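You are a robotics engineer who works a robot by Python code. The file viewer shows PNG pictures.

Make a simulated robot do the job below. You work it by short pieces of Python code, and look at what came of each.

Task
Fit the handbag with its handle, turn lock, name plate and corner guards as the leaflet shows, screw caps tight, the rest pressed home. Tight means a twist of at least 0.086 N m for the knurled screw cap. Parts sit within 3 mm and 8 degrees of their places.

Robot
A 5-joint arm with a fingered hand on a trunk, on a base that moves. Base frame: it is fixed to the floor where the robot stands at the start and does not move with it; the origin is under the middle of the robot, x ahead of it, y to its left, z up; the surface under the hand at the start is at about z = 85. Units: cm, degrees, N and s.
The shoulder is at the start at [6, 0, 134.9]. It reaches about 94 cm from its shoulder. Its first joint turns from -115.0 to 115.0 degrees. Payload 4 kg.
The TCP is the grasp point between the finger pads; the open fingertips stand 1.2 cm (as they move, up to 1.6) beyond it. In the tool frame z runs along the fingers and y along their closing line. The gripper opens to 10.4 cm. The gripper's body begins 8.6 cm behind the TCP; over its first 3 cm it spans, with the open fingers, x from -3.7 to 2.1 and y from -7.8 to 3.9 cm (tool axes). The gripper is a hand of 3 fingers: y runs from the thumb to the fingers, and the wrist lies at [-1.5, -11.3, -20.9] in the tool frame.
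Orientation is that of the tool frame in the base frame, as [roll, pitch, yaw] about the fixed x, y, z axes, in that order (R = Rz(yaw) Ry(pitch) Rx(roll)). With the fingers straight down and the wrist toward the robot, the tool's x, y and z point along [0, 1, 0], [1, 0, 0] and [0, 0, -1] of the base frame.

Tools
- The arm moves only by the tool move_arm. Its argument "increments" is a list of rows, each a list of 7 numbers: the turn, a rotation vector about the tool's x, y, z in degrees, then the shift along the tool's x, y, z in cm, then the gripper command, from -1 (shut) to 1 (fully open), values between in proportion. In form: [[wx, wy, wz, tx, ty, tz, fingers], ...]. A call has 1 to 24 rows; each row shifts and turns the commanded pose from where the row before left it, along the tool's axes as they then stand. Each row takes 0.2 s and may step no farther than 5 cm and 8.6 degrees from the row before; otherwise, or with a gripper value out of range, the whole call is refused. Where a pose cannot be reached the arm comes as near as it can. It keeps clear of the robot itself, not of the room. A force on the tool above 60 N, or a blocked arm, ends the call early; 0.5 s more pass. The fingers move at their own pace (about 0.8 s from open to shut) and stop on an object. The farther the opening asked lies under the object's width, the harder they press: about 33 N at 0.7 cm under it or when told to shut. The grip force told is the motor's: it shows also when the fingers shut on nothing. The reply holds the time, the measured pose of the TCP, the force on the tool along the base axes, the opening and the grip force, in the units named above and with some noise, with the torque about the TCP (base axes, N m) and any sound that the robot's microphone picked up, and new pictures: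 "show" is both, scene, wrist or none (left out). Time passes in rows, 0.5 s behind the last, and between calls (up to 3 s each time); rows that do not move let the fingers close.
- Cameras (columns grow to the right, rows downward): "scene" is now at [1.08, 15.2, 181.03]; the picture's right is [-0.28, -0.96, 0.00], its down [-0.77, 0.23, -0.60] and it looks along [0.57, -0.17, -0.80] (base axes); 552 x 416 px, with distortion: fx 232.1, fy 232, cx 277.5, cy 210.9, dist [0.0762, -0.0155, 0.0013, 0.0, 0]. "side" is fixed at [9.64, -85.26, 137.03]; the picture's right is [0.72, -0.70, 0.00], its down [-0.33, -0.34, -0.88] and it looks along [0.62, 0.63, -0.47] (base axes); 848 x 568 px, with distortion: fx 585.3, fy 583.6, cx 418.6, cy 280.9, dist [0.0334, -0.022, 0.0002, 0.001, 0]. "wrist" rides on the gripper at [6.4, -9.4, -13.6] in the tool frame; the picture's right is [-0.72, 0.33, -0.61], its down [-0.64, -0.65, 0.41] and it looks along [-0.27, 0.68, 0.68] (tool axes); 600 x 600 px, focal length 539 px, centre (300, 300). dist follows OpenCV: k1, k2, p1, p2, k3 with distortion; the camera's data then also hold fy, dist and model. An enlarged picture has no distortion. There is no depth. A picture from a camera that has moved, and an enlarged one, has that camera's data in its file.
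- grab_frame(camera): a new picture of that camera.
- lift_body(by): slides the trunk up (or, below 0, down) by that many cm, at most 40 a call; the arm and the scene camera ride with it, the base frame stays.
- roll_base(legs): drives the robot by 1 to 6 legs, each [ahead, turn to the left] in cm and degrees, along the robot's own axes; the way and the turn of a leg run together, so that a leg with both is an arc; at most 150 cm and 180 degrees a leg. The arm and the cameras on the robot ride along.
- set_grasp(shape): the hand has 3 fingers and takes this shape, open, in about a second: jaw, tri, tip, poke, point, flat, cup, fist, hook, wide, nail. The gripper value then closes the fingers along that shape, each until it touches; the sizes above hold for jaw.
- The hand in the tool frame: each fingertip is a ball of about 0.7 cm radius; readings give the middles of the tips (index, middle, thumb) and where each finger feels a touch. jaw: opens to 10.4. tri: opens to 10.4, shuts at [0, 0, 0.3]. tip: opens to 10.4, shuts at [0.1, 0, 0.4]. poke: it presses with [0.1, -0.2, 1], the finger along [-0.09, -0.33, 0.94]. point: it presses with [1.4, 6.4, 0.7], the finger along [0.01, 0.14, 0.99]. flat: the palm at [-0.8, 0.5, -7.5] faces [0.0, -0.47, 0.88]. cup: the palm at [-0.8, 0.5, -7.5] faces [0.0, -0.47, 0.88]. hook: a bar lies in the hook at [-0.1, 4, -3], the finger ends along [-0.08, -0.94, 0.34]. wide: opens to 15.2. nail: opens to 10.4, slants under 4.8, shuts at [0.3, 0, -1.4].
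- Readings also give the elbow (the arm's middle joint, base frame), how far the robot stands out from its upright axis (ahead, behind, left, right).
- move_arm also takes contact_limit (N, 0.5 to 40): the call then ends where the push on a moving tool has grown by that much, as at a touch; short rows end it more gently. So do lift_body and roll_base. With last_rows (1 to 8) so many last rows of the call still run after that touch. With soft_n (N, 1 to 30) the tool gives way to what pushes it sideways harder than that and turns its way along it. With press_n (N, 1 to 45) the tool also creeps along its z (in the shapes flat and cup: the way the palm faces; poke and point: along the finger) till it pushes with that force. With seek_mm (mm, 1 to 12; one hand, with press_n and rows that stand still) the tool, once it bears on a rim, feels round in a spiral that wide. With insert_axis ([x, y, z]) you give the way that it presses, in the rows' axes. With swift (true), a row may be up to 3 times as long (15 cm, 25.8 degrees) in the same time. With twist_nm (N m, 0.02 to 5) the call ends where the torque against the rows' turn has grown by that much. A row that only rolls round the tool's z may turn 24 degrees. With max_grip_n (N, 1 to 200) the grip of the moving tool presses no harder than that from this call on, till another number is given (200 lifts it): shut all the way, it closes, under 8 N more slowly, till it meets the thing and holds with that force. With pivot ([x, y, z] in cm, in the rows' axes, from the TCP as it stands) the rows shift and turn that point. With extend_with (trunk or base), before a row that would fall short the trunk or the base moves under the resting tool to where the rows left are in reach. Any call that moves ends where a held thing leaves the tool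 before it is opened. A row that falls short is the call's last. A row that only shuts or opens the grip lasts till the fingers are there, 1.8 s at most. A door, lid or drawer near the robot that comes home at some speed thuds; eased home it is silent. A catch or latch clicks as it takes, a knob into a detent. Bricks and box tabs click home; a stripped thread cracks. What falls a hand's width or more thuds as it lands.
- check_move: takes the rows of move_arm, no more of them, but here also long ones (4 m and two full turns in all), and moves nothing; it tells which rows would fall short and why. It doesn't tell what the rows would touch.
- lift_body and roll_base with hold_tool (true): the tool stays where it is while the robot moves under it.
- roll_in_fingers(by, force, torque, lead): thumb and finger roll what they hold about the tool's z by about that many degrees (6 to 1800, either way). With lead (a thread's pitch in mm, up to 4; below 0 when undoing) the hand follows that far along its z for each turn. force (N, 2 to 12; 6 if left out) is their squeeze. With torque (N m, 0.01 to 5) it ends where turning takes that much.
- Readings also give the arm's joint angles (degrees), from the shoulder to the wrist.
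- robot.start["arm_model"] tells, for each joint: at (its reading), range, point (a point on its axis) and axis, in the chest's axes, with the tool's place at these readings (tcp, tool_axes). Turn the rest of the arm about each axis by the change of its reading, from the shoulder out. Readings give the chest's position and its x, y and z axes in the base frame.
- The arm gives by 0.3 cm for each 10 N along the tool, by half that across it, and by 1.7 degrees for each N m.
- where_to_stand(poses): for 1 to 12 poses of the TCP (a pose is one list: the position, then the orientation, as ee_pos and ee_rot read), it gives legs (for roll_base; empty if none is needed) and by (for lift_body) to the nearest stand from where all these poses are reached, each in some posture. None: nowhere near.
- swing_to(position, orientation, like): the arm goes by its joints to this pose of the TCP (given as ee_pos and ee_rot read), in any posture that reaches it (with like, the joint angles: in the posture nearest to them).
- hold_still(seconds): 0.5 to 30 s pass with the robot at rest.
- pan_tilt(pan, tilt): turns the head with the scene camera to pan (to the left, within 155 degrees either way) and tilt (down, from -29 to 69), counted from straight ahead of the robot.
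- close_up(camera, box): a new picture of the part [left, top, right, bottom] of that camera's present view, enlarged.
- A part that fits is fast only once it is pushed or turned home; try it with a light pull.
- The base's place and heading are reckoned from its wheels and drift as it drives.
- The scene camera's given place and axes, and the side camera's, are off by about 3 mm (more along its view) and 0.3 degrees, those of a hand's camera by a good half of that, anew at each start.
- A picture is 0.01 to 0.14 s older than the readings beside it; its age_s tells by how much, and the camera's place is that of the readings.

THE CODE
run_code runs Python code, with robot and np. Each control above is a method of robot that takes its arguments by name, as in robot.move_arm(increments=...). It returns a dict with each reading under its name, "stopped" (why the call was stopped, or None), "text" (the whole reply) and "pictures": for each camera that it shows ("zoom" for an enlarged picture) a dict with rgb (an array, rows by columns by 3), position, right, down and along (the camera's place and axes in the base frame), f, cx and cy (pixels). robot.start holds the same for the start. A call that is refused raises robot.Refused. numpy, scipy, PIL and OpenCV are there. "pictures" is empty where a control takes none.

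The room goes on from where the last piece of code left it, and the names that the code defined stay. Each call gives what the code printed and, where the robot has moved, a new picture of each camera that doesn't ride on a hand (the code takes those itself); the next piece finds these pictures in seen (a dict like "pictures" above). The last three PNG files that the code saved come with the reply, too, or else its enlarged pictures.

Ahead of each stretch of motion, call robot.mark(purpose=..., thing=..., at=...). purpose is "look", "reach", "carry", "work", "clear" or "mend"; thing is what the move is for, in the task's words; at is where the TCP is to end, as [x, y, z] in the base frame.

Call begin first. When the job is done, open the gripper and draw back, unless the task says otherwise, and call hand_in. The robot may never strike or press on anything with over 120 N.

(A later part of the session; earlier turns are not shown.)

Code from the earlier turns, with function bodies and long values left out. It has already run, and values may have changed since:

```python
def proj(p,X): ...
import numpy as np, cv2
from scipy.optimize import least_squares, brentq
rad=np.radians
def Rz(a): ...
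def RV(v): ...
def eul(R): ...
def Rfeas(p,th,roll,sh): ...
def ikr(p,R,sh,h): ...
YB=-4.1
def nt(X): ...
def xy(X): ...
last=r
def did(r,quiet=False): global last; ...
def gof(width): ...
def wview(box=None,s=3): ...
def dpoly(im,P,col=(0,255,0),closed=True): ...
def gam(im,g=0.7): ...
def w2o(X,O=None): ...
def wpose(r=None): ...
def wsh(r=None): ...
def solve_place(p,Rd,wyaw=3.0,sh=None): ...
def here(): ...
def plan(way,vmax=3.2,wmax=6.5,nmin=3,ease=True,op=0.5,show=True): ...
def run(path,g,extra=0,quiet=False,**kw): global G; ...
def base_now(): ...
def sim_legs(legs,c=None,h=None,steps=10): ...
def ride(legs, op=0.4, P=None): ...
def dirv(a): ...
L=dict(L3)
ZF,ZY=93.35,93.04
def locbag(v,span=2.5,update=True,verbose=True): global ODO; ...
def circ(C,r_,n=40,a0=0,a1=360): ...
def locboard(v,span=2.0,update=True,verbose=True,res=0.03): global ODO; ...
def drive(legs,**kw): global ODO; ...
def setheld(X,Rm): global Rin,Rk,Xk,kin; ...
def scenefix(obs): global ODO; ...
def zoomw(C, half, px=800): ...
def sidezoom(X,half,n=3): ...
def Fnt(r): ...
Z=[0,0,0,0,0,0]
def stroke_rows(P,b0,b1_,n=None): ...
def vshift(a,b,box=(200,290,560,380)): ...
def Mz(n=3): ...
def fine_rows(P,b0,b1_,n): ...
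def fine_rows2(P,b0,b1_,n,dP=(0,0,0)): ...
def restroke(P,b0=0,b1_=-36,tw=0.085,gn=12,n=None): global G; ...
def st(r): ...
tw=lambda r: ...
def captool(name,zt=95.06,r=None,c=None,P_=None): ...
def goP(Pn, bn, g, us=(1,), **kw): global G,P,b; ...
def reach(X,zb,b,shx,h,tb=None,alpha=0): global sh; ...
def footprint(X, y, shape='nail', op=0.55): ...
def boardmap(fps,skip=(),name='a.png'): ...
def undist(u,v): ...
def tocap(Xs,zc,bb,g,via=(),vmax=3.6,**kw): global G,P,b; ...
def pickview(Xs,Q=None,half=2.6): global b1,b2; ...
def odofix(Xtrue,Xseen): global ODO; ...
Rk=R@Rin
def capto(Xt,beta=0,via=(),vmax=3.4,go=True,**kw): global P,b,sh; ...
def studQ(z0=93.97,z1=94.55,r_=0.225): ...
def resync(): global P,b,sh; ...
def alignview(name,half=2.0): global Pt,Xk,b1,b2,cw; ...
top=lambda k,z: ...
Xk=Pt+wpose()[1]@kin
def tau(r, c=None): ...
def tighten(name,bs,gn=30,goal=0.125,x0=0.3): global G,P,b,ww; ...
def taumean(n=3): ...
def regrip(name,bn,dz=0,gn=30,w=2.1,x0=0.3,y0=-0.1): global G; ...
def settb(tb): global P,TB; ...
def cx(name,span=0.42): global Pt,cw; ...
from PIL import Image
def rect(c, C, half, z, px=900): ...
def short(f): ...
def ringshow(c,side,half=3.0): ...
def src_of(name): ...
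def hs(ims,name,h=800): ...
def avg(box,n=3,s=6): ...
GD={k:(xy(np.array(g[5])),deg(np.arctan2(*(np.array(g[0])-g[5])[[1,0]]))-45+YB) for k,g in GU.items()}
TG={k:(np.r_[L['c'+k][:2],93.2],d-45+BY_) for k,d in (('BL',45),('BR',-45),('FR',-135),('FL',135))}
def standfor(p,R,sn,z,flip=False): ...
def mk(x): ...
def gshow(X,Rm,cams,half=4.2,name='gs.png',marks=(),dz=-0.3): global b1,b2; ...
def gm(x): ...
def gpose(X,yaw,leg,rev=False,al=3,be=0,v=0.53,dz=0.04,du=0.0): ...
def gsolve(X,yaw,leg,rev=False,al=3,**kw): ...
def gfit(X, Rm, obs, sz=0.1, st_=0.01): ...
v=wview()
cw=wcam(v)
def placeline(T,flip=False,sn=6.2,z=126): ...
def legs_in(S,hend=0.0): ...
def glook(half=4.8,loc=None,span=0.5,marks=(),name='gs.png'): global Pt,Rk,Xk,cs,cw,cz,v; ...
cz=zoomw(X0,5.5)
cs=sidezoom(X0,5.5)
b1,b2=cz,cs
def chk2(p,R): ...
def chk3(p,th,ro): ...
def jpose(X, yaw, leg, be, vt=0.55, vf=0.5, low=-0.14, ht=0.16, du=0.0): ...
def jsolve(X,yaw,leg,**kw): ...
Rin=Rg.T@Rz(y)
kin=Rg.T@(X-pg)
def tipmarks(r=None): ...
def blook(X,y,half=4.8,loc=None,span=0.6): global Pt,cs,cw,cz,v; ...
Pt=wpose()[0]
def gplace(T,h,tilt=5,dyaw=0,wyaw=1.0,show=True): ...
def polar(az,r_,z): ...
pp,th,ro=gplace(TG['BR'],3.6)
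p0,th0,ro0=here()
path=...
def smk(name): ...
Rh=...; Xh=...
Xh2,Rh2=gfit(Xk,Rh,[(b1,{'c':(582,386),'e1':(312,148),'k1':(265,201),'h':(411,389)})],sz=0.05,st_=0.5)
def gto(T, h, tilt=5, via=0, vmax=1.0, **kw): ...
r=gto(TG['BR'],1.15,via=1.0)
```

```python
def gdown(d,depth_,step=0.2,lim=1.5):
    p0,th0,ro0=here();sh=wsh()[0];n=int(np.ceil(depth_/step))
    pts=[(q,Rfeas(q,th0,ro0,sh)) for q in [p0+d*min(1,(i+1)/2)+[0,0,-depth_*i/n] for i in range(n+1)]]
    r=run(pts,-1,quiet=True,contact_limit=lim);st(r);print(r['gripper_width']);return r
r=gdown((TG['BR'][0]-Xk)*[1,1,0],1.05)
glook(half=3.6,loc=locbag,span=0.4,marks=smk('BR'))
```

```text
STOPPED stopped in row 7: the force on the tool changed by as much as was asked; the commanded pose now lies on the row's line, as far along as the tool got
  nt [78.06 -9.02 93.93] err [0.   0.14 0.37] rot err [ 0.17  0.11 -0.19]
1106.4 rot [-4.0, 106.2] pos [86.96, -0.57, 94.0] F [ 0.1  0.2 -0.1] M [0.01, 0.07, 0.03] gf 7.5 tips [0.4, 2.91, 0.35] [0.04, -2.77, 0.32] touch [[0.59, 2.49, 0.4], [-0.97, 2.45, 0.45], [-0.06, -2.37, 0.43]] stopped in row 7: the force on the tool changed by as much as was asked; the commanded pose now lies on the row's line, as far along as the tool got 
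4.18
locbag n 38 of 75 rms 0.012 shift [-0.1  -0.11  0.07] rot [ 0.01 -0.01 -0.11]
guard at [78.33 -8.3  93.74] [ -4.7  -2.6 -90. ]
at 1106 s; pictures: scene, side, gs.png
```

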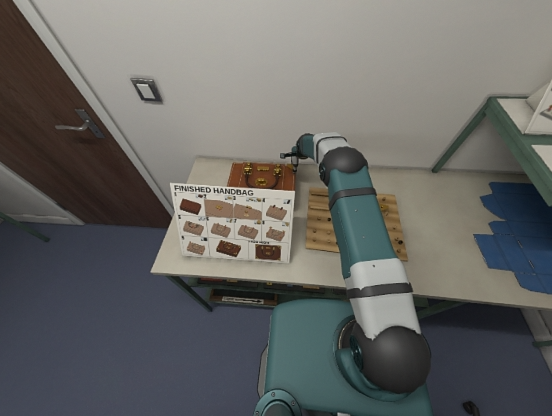

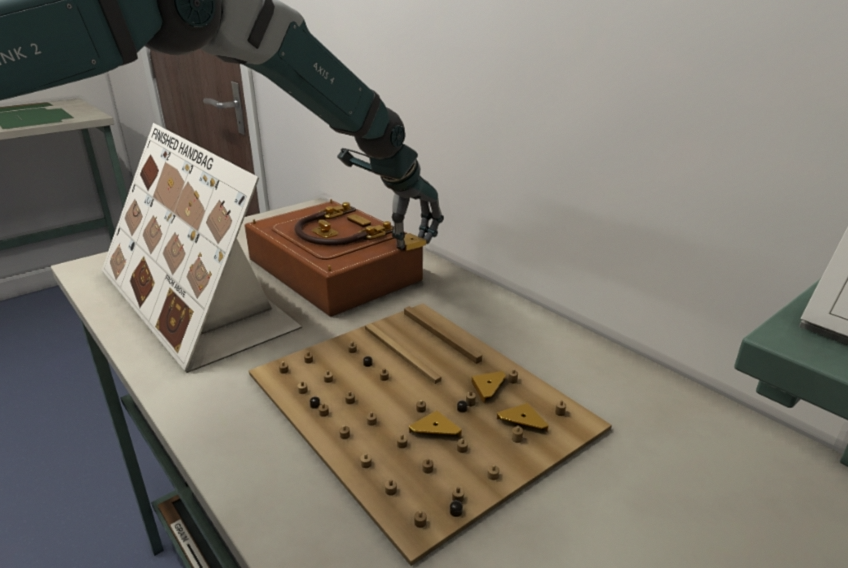

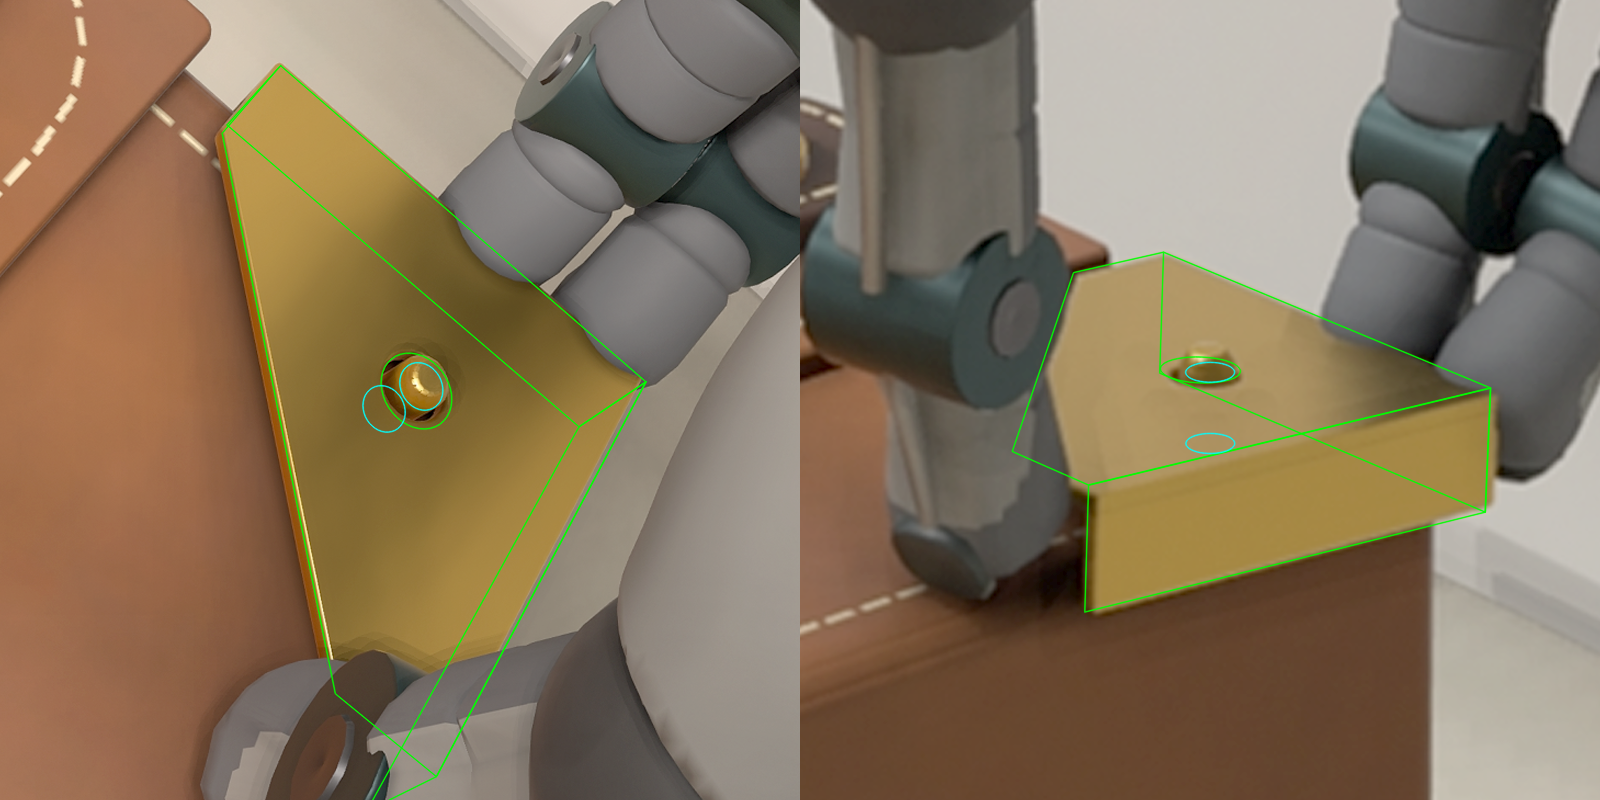

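```python
robot.mark(purpose='clear',thing='corner guard (right rear)',at=last['ee_pos'])
G=gof(5.5);r=did(robot.move_arm(increments=[Z+[gof(4.8)],Z+[G]],max_grip_n=7),True);st(r)
def seatlook(name,half=3.8,span=0.4):
    global v,cw,Pt,cz,cs
    v=wview();cw,Pt=locbag(v,span);X,y=TG[name];cz=zoomw(X,half+0.3);cs=sidezoom(X,half+0.3);gshow(X,Rz(y),[cz,cs],half,marks=smk(name))
seatlook('BR')
```

```text
1107.6 rot [-4.0, 106.1] pos [87.01, -0.62, 93.88] F [ 0.4 -0.2  0.1] M [-0.03, 0.03, 0.0] gf 0.1 tips [0.59, 3.52, 0.4] [0.01, -3.49, 0.29] touch None None 
locbag n 37 of 72 rms 0.012 shift [0.01 0.02 0.05] rot [ 0.01 -0.01  0.03]
at 1108 s; pictures: scene, side, gs.png
```

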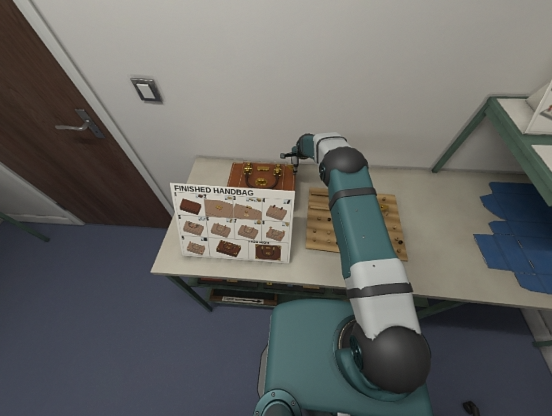

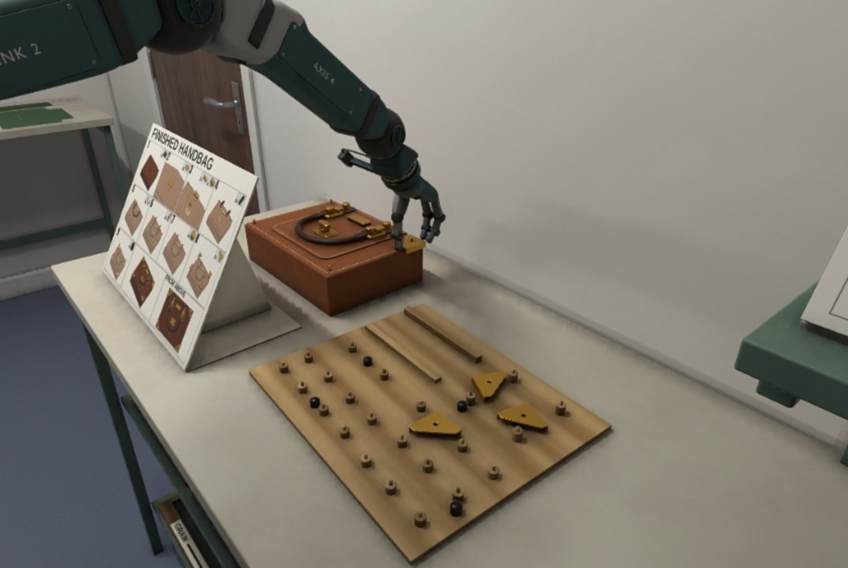

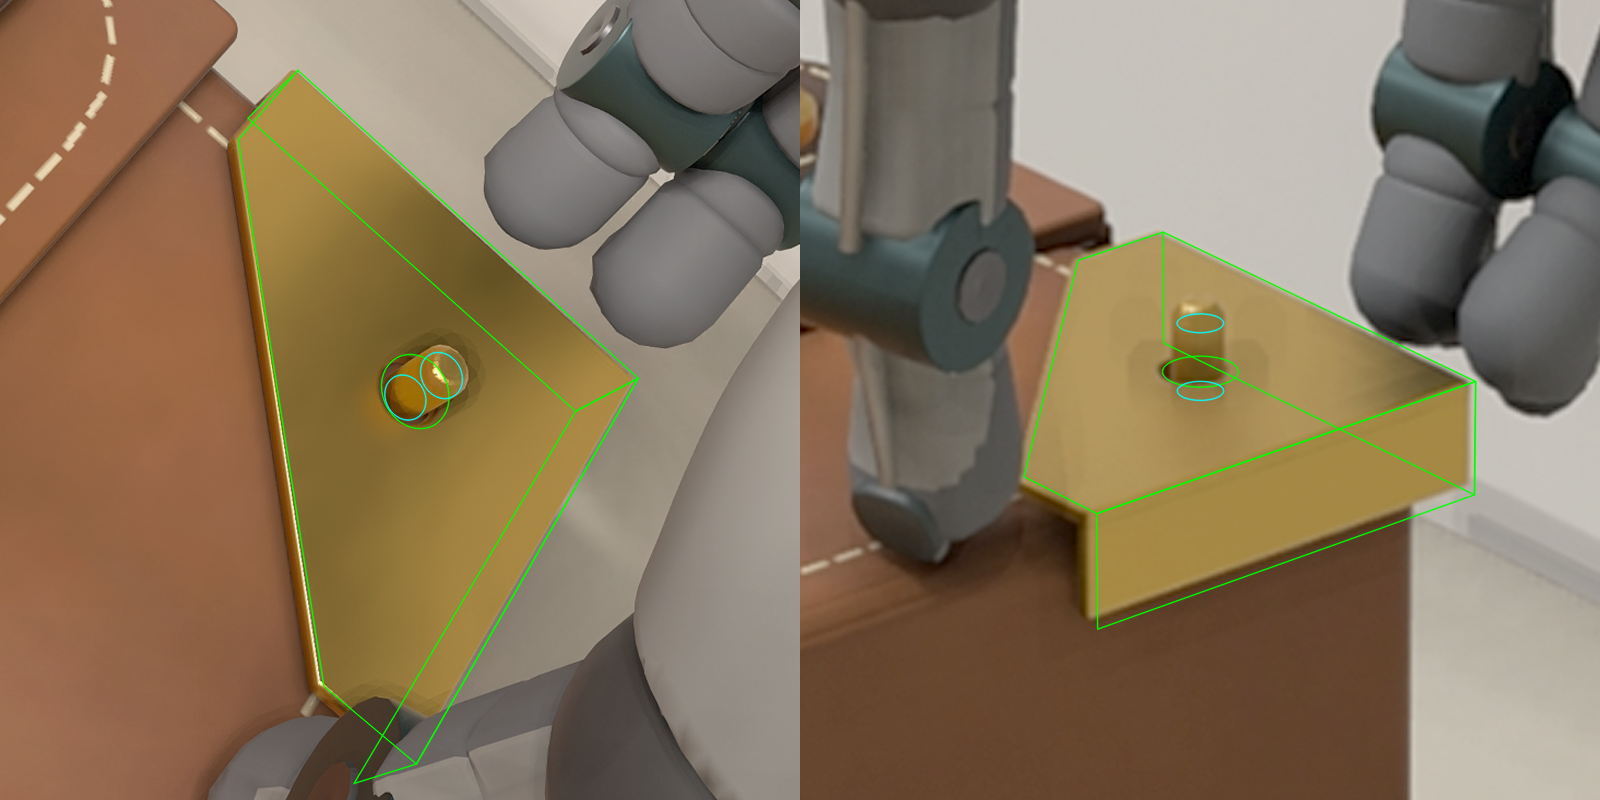

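```python
print(ZY,ZF)
X,y=GD['g4']
JK=dict(low=-0.30,ht=-0.17,vt=0.52,vf=0.55,du=-0.15)
pg,th,ro,Rg,be=jsolve(X,y,1,**JK)
Rin=Rg.T@Rz(y);kin=Rg.T@(X-pg);placeline(TG['BL'],sn=4.5)
p0,th0,ro0=here()
robot.mark(purpose='reach',thing='corner guard (second)',at=w2o(pg).tolist())
path=plan([(p0+[0,0,2.5],th0,ro0),(p0*0.6+pg*0.4+[0,0,6],th0*0.5+th*0.5,ro0*0.5+ro*0.5),(pg+[0,0,5],th,ro),(pg+[0,0,2.4],th,ro)],vmax=3.8,op=0.6)
r=run(path,gof(5.8),quiet=True);st(r)
blook(X,y,5.2,locboard,1.0)
```

```text
93.04 93.35
beta 0.8 alpha 0.2 th 36.8 roll -1.4 D 53.1 tips in guard [[2.28, 1.3, -0.3], [2.1, -0.34, -0.26], [-3.5, 1.36, -0.17]]
stand [  4.5  27.2 126. ] az -7.1 D 63.2 q [ 7. 68. 63. 13. -1.]
rows 15 clear {'fore': 10.1, 'upper': 21.6, 'hand': 15.6, 'cam': 13.5, 'tip': 26.5, 'fing': 23.2} qmin [-12.  50.  58. -10.  -1.  51.] qmax [21.4 67.7 97.8 20.6  7.3 64.2]
  nt [ 63.47 -47.45  89.37] err [ 0.05 -0.06  0.04] rot err [0.06 0.29 0.08]
1111.1 rot [0.9, 80.1] pos [79.88, -40.89, 89.4] F [ 0.4  0.6 -0.4] M [0.0, -0.02, 0.01] gf 0.1 tips [0.51, 3.63, 0.38] [0.02, -3.63, 0.29] touch None None 
locboard n 2 of 4 rms 0.006 shift [0.12 0.04 0.01] rot [ 0.   -0.    0.12]
at 1111 s; pictures: scene, side, gs.png
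```

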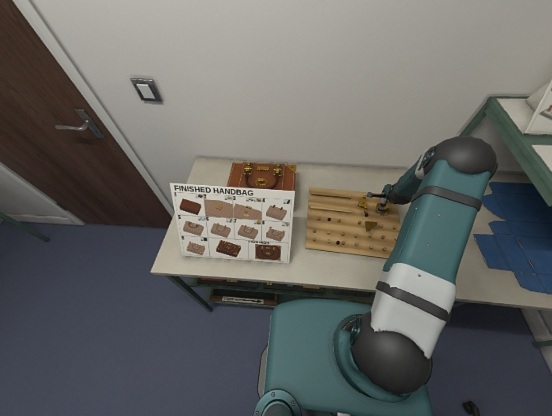

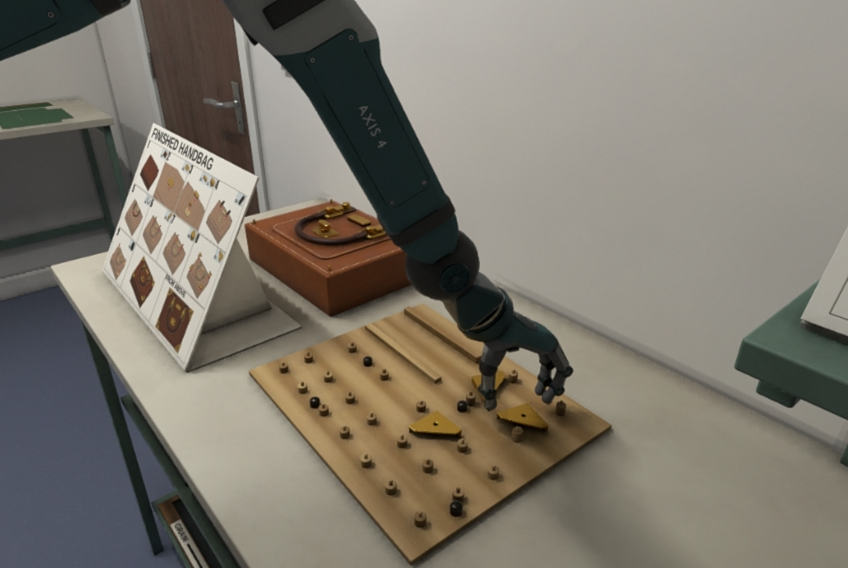

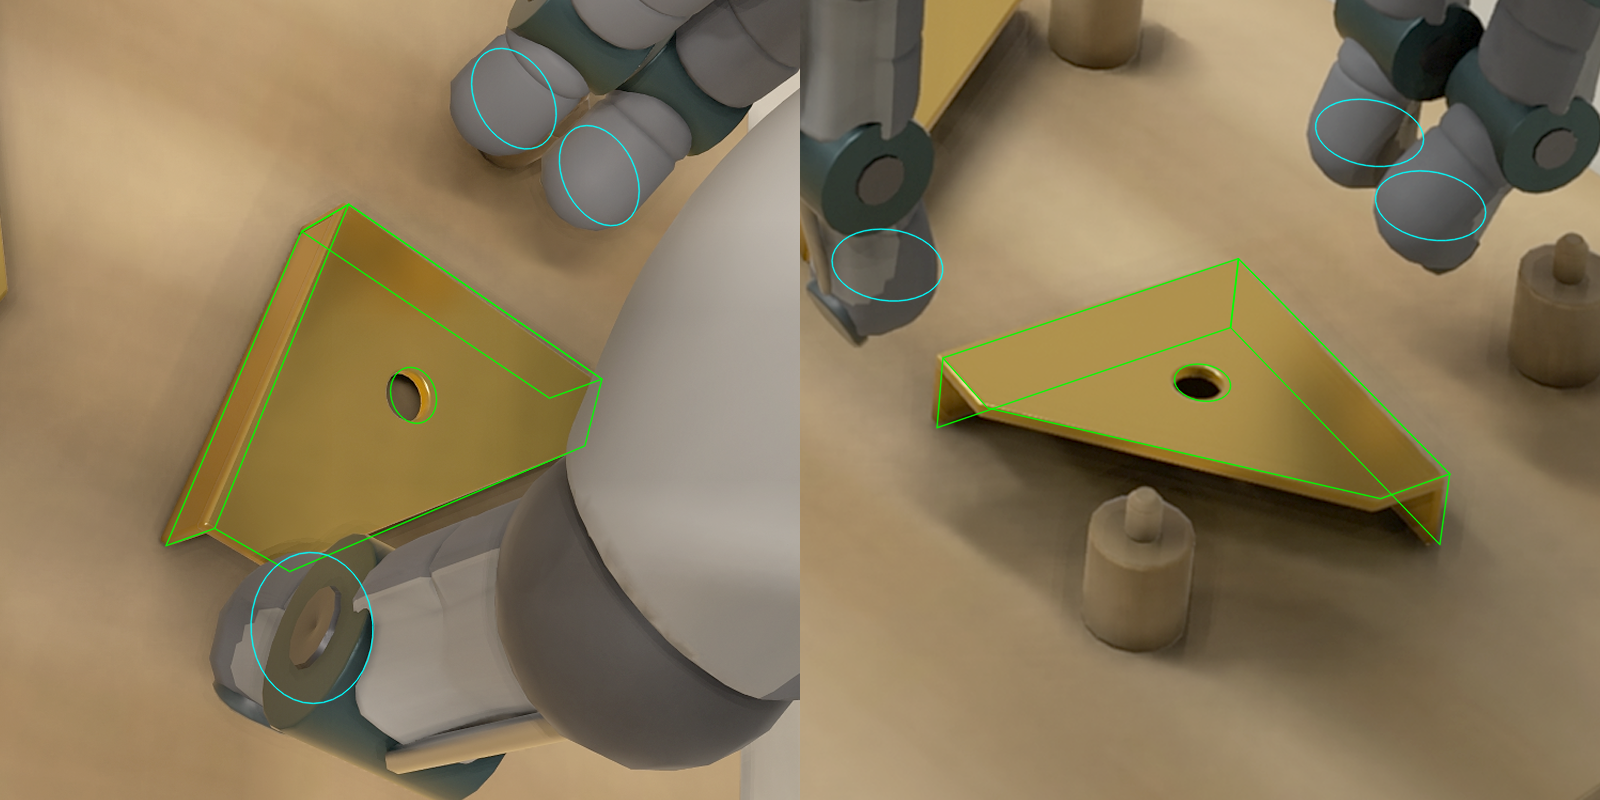

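```python
Xs_,Rs_=gfit(X,Rz(y),[(b1,{'c':(346,205),'e1':(207,526),'e1b':(163,544),'cb':(301,231),'h':(409,395)})],sz=0.07)
X=np.r_[Xs_[:2],86.81];y=eul(Rs_)[2]
JK=dict(low=-0.30,ht=-0.19,vt=0.58,vf=0.66,du=0.18)
pg,th,ro,Rg,be=jsolve(X,y,1,**JK)
def jdown():
    global r
    path=plan([(pg+[0,0,1.3],th,ro),(pg+[0,0,0.4],th,ro)],vmax=0.9,op=0.6,show=False,ease=False);sh=wsh()[0]
    path+=[(q,Rfeas(q,th,ro,sh)) for q in [pg+[0,0,d] for d in (0.2,0.05,-0.08,-0.18)]]
    r=run(path,gof(5.5),quiet=True,contact_limit=1.7);st(r);print(r['fingertips'],'z',wpose()[0][2]-pg[2])
jdown();blook(X,y)
```

```text
gfit [ 0.01 -0.01  0.02  0.   -0.03 -0.01 -0.02  0.    0.01  0.01] moved [-0.02  0.04 -0.02] rot [-0.   -0.   -0.61] -> [ 63.75 -48.5   86.79]
beta 0.0 alpha 0.1 th 36.9 roll -0.0 D 53.3 tips in guard [[2.61, 1.19, -0.3], [2.42, -0.45, -0.28], [-3.16, 1.3, -0.19]]
STOPPED stopped in row 7: the force on the tool changed by as much as was asked; the commanded pose now lies on the row's line, as far along as the tool got
  nt [ 63.73 -47.53  86.99] err [ 0.02 -0.    0.26] rot err [-0.13 -0.16  0.11]
1113.2 rot [0.0, 78.8] pos [80.02, -40.99, 87.03] F [-0.  -0.2  1. ] M [-0.01, -0.01, -0.06] gf 0.1 tips [0.66, 3.39, 0.45] [-0.03, -3.67, 0.39] touch [None, [-0.73, 3.44, 1.15], None] stopped in row 7: the force on the tool changed by as much as was asked; the commanded pose now lies on the row's line, as far along as the tool got 
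[[0.66, 3.39, 0.45], [-1.09, 3.48, 0.34], [-0.03, -3.67, 0.39]] z 0.0768333916855255
at 1113 s; pictures: scene, side, gs.png
```

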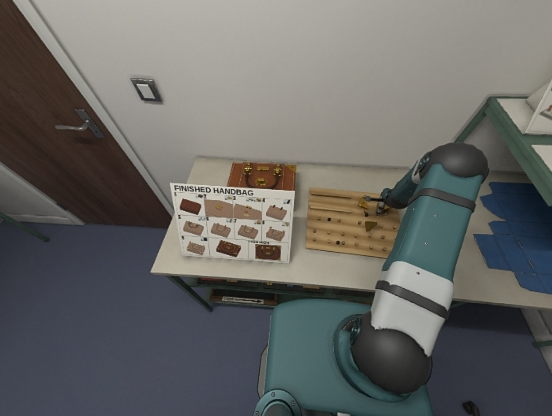

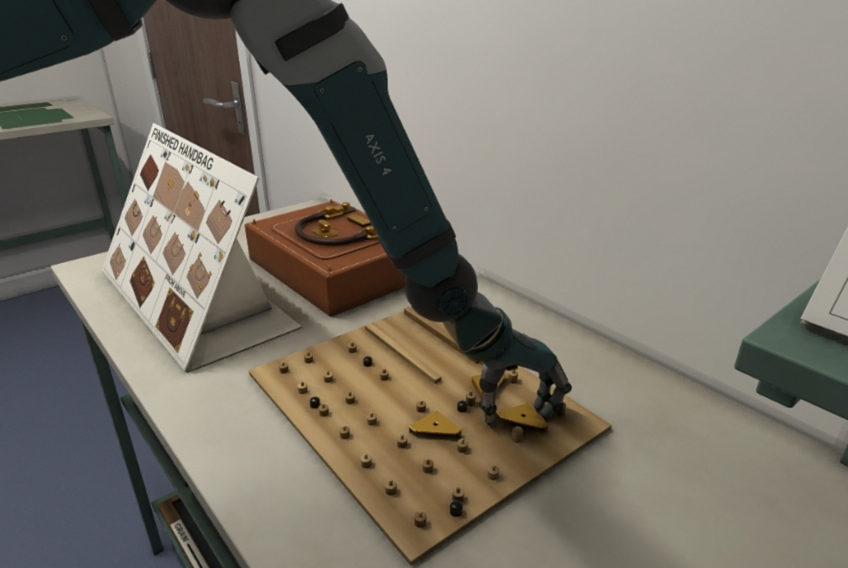

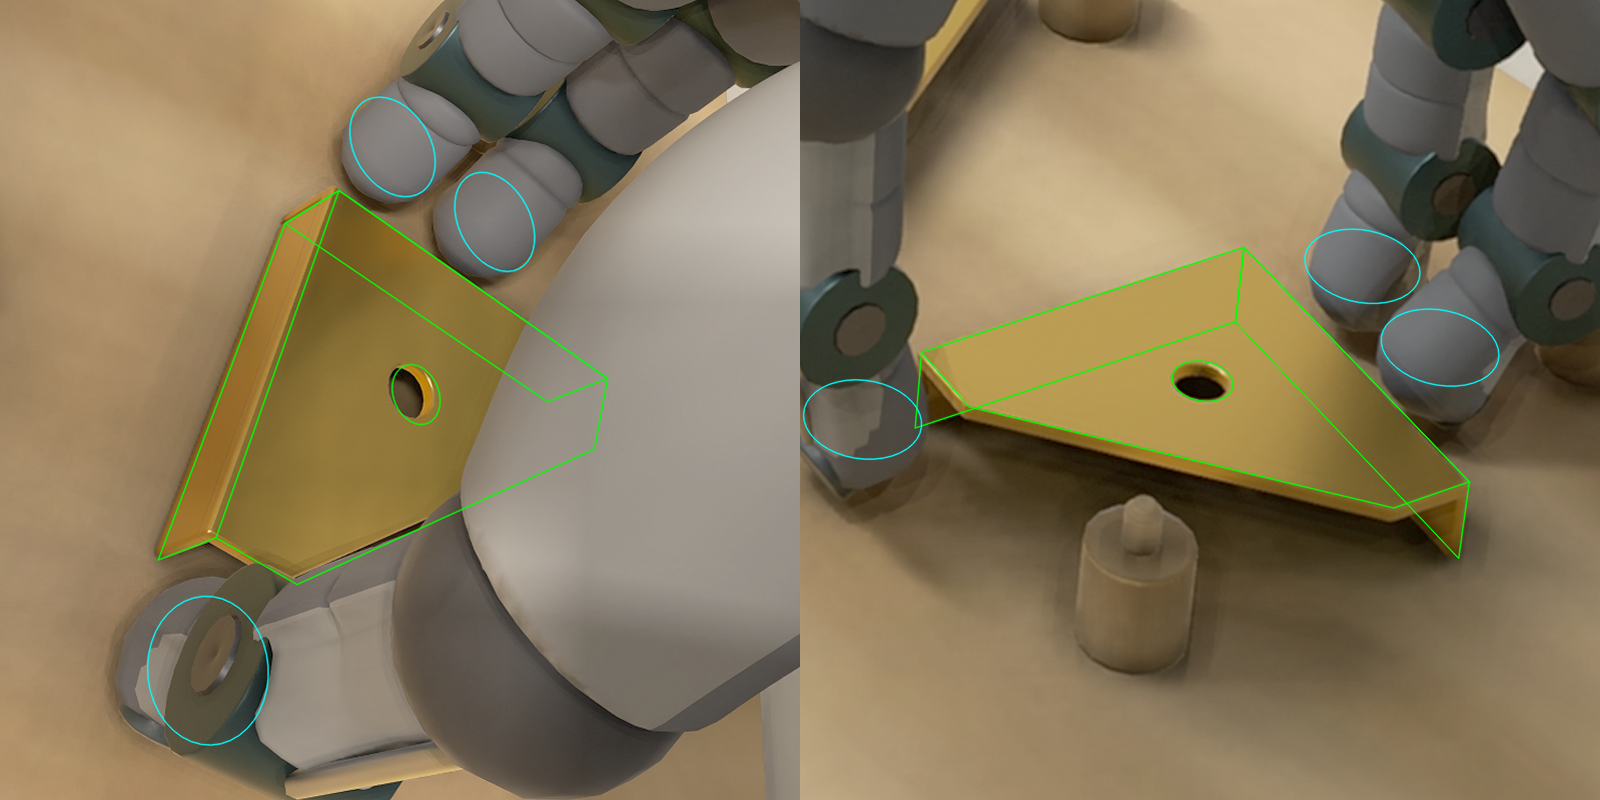

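```python
def jclose(X,y,what,gn=7):
    global r,G,Pt
    r=did(robot.move_arm(increments=[Z+[gof(5.0)],Z+[-1]],max_grip_n=gn),True);G=-1;st(r);print(r['gripper_width'],r['fingertips'])
    Pt=wpose()[0];setheld(X,Rz(y))
    if 4.0<r['gripper_width']<4.75:
        robot.mark(purpose='carry',thing=what[0],at=w2o(what[1]).tolist())
        p0,th0,ro0=here()
        r=run(plan([(p0+[0,0,1.5],th0,ro0)],vmax=0.8,show=False),-1,quiet=True);st(r);print(r['gripper_width'],r['fingertips'])
    glook()
jclose(X,y,('corner guard (second) to the left rear corner',TG['BL'][0]+[0,0,1]))
```

```text
1114.3 rot [0.0, 78.9] pos [79.97, -41.03, 87.0] F [0.1 0.1 0.4] M [0.01, 0.01, 0.01] gf 7.1 tips [0.57, 2.86, 0.39] [-0.04, -2.97, 0.27] touch [[0.45, 2.22, 0.4], [-1.08, 2.48, 0.41], [0.09, -2.34, 0.32]] None 
4.35 [[0.57, 2.86, 0.39], [-1.17, 3.03, 0.34], [-0.04, -2.97, 0.27]]
  nt [ 63.63 -47.51  88.46] err [-0.1  -0.02 -0.02] rot err [ 0.05  0.04 -0.03]
1115.4 rot [0.0, 78.8] pos [79.91, -41.02, 88.51] F [-0.1  0.2 -0.4] M [0.01, 0.01, 0.07] gf 6.6 tips [0.64, 2.77, 0.46] [-0.04, -2.97, 0.27] touch [[0.53, 2.34, 0.34], [-1.07, 2.43, 0.36], [0.07, -2.38, 0.25]] None 
4.33 [[0.64, 2.77, 0.46], [-1.17, 3.03, 0.34], [-0.04, -2.97, 0.27]]
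guard at [ 63.64 -48.52  88.29] [ -0.    0.1 -15.2]
at 1115 s; pictures: scene, side, gs.png
```

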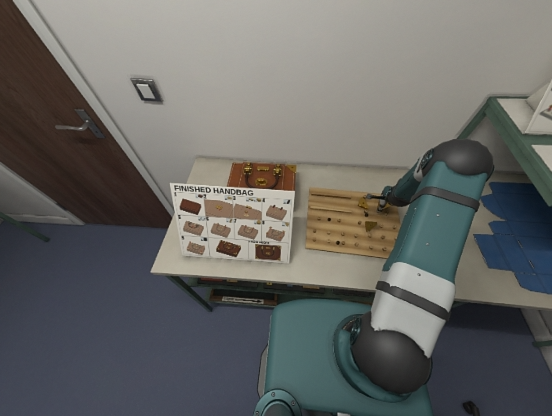

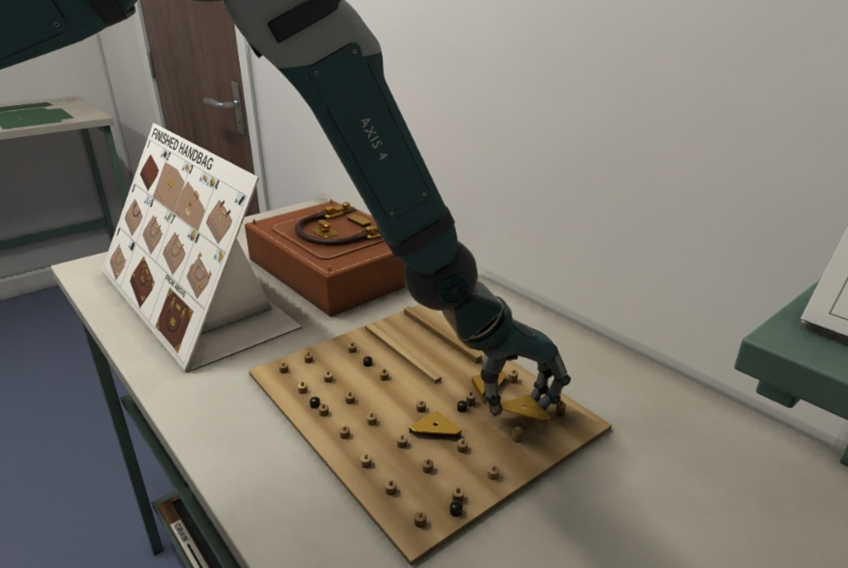

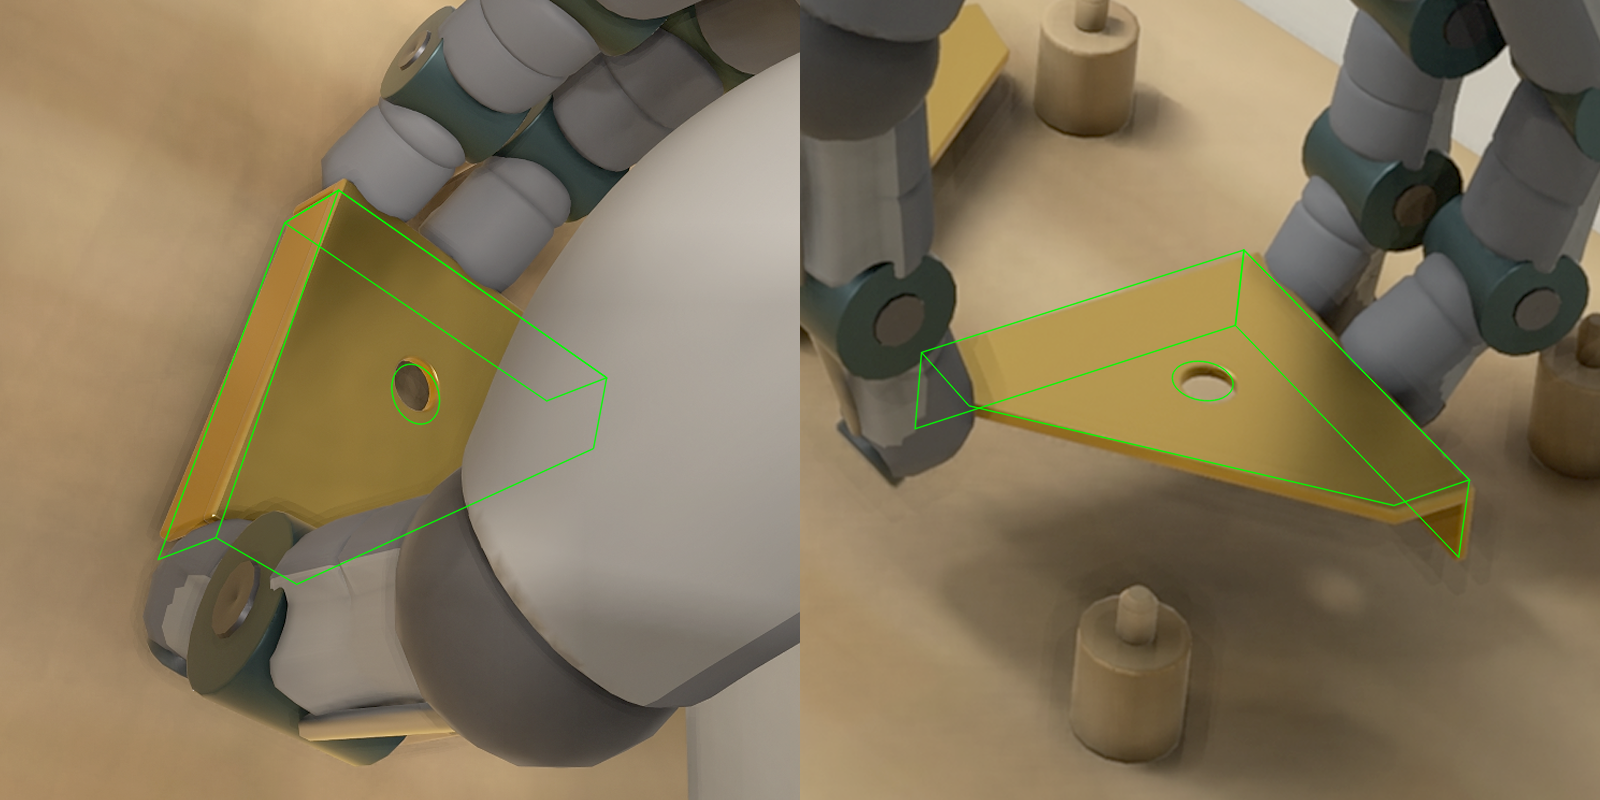

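```python
Xh,Rh=gfit(Xk,Rk,[(b1,{'c':(347,180),'e1':(215,517),'e1b':(160,535),'h':(417,383)})],sz=0.05,st_=0.7)
setheld(Xh,Rh);S,pd,Rd=placeline(TG['BL'],sn=4.5)
S[1]=min(S[1],25.0)
def legs_shift(S,R1=8.0,hend=0.0):
    c0,h0=base_now();tgt=np.array([S[0]-6*np.cos(rad(hend)),S[1]-6*np.sin(rad(hend))])
    mk=lambda x:[[-R1*rad(90-h0),90-h0],[x[0],0],[x[1],hend-90]]
    s=least_squares(lambda x:sim_legs(mk(x),steps=30)[-1][0]-tgt,[20,14]);legs=mk(s.x)
    PP=np.array([c for c,h in sim_legs(legs,steps=30)]);print('leg clearance',(np.linalg.norm(PP-[29.2,41.9],axis=1)-32.6).min().round(1));return legs
legs=legs_shift(S,9.0)
p0,th0,ro0=here();pl=polar(-8,56,119)
path=plan([(p0+[0,0,3],th0,ro0),(pl,th0-3,ro0)],vmax=3.6,op=0.5);ride(legs,0.5,path[-1])
```

```text
gfit [-0.   -0.    0.01 -0.02 -0.02  0.03  0.02 -0.  ] moved [ 0.15 -0.06 -0.02] rot [ 0.02 -0.24 -1.72] -> [ 63.79 -48.57  88.27]
stand [  4.5  24.1 126. ] az -4.8 D 63.0 q [ 5. 68. 63. 12. -0.]
leg clearance 2.9
rows 11 clear {'fore': 28.7, 'upper': 35.8, 'hand': 28.0, 'cam': 24.4, 'tip': 25.4, 'fing': 25.8} qmin [  9.  18.  95. -10.  -0.  48.] qmax [ 21.6  57.5 105.8  22.8  -0.2  52.2]
legs [[-14.2, 90.3], [51.6, 0.0], [11.6, -90.0]] end base [-1.5 24.1] 0.0 tcp [ 60.    16.64 119.  ] clear {'fore': 24.8, 'upper': 40.1, 'hand': 12.9, 'cam': 19.6, 'tip': 5.9, 'fing': 9.6}
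at 1115 s; pictures: none, as the robot has not moved
```

```python
r=run(path,-1,quiet=True);st(r);print(r['gripper_width'])
if not r['stopped'] and r['gripper_width']>4.1:
    r=drive(legs);st(r)
glook(loc=None)
im=gam(cw['rgb'],0.7)
for k_ in ('BL','BR','FL','FR'):
    for m in smk(k_): dpoly(im,proj(cw,m))
Image.fromarray(im).resize((900,900)).save('w1.png')
```

```text
nt [ 61.72 -33.77 118.86] err [ 0.1  -0.02 -0.14] rot err [ 0.14 -0.28 -0.34]
1118.1 rot [-0.1, 90.9] pos [75.54, -27.87, 118.84] F [ 0.6 -0.1  0.2] M [0.02, 0.0, 0.03] gf 7.1 tips [0.64, 2.77, 0.46] [-0.04, -2.97, 0.27] touch [[0.51, 2.25, 0.45], [-1.11, 2.46, 0.4], [0.11, -2.28, 0.27]] None 
4.29
t 1129.0 pos [65.11, 23.27, 118.94] rot [-177.2, 0.0, 93.5] F [0.0, -0.1, 0.7] M [0.02, 0.01, -0.03] w 4.28 gf 7.2 stop None
  q [9.2, 18.2, 0.0, 105.7, 0.0, 22.0, 0.0] base [3.53, 16.99, 12.6] chest [3.5, 17.15, 125.97] 12.74 tips [[0.64, 2.77, 0.46], [-1.17, 3.03, 0.34], [-0.03, -2.85, 0.3]] {'touch': [[0.54, 2.42, 0.36], [-1.08, 2.55, 0.41], [0.12, -2.18, 0.3]], 'stops so far': 3}
  base [-0.75 24.99] 2.1486529012179165 tcp [ 60.95  19.75 118.93]
1129.0 rot [0.0, 93.5] pos [65.11, 23.27, 118.94] F [-0.  -0.1  0.7] M [0.02, 0.01, -0.03] gf 7.2 tips [0.64, 2.77, 0.46] [-0.03, -2.85, 0.3] touch [[0.54, 2.42, 0.36], [-1.08, 2.55, 0.41], [0.12, -2.18, 0.3]] None 
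guard at [ 61.37  18.77 118.71] [ 0.4  2.7 -2.2]
at 1129 s; pictures: scene, side, gs.png, w1.png
```

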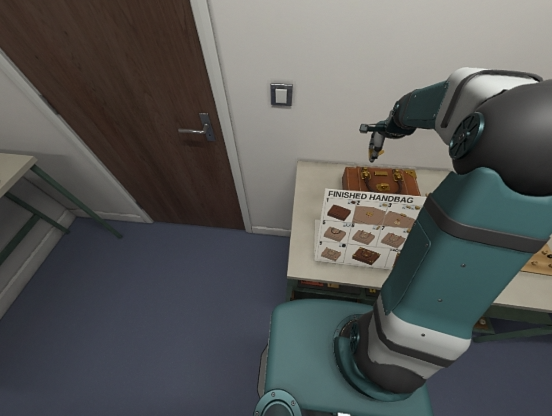

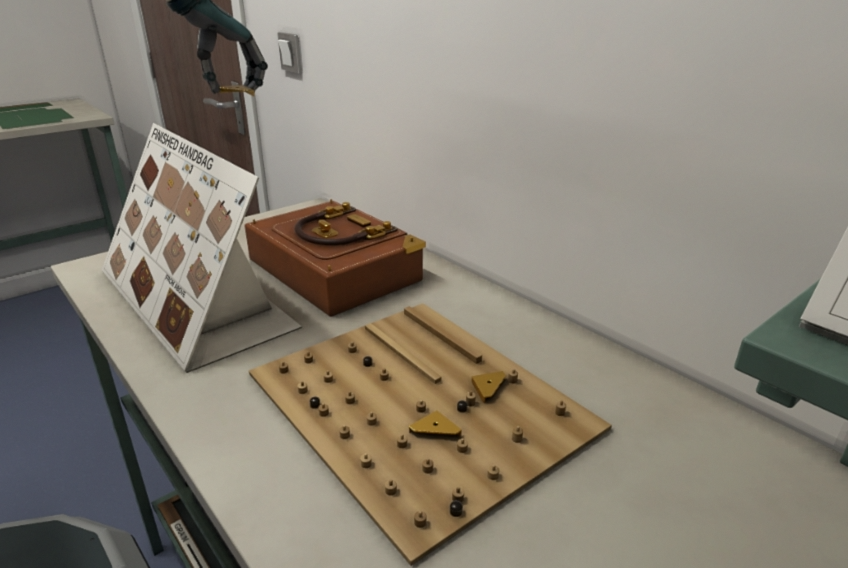

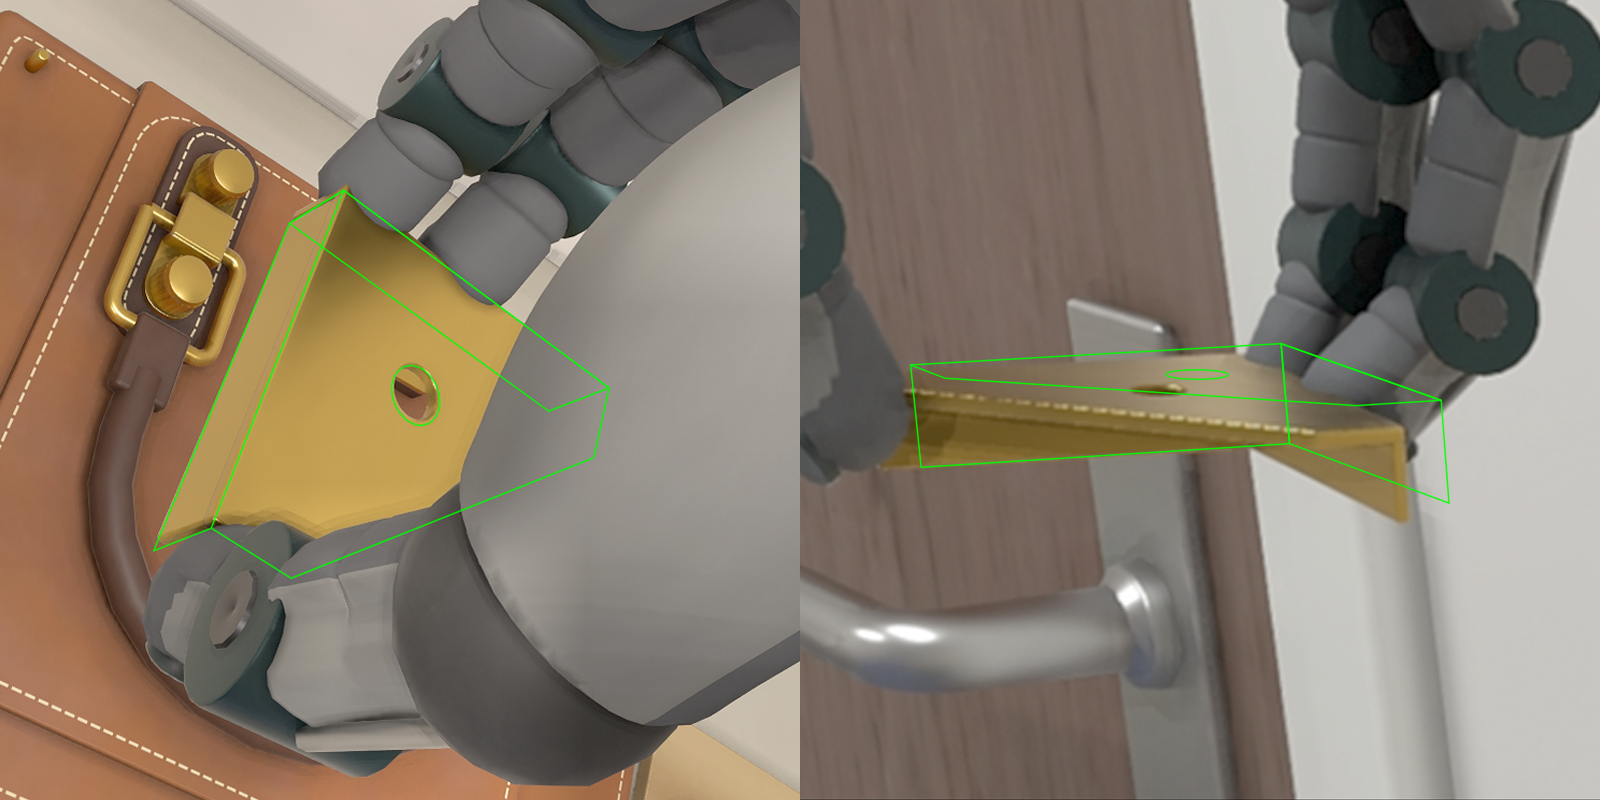

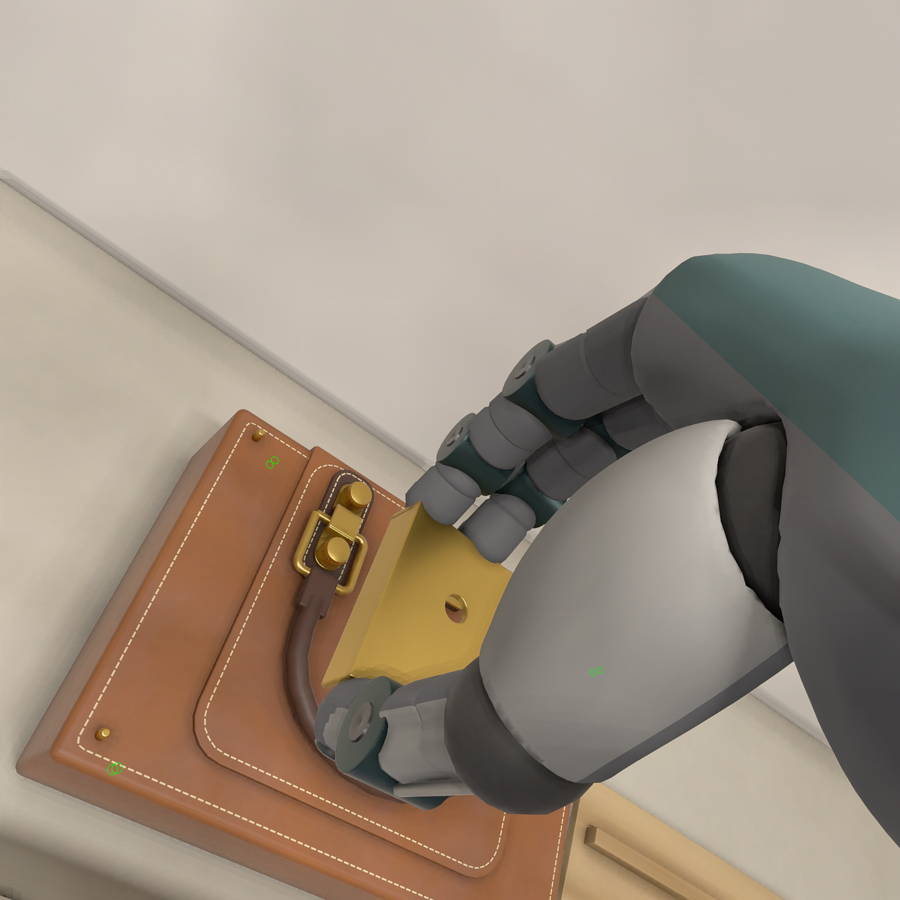

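```python
k=cw['rgb'].shape[0]/900
scenefix([(cw,L['cBL'],np.array([260,433])*k),(cw,L['cFL'],np.array([105,733])*k)])
cw,Pt=locbag(v,0.8);print(base_now())
pp,th,ro=gplace(TG['BL'],2.6,wyaw=3);p0,th0,ro0=here()
path=plan([(p0*0.3+pp*0.7+[0,0,3],th0*0.3+th*0.7,ro),(pp+[0,0,3],th,ro),(pp,th,ro)],vmax=3.6,op=0.5)
r=run(path,-1,quiet=True);st(r);print(r['gripper_width'])
glook(half=4.2,loc=locbag,span=0.7,marks=smk('BL'))
```

```text
res [0.08, 0.08] an -0.93
(array([-1.59, 24.76]), np.float64(1.2164697743700223))
locbag n 192 of 271 rms 0.012 shift [-0.15 -0.01 -0.01] rot [ 0.04 -0.14  0.11]
(array([-1.75, 24.63]), np.float64(1.3275330317238954))
left over [-0.3  0.  -0. ] th 31.9 roll -0.8 D 64.7 guard euler [ 0.2  5.  -0. ]
rows 10 clear {'fore': 9.0, 'upper': 20.3, 'hand': 14.6, 'cam': 14.6, 'tip': 9.3, 'fing': 10.9} qmin [ 7. 20. 56. 20. -1. 49.] qmax [  9.1  68.1 103.9  26.1  -0.2  64.7]
  nt [77.7  19.6  96.01] err [ 0.03  0.12 -0.02] rot err [ 0.12 -0.07 -0.1 ]
1131.5 rot [0.3, 96.8] pos [82.31, 27.92, 96.04] F [-0.1  0.1 -0.2] M [-0.03, -0.01, 0.0] gf 6.9 tips [0.64, 2.77, 0.46] [-0.03, -2.85, 0.3] touch [[0.49, 2.34, 0.35], [-1.11, 2.51, 0.45], [0.04, -2.2, 0.28]] None 
4.26
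locbag n 32 of 49 rms 0.012 shift [ 0.04 -0.03  0.01] rot [ 0.01 -0.    0.  ]
guard at [78.19 18.6  95.79] [0.3 4.9 0.2]
at 1131 s; pictures: scene, side, gs.png
```

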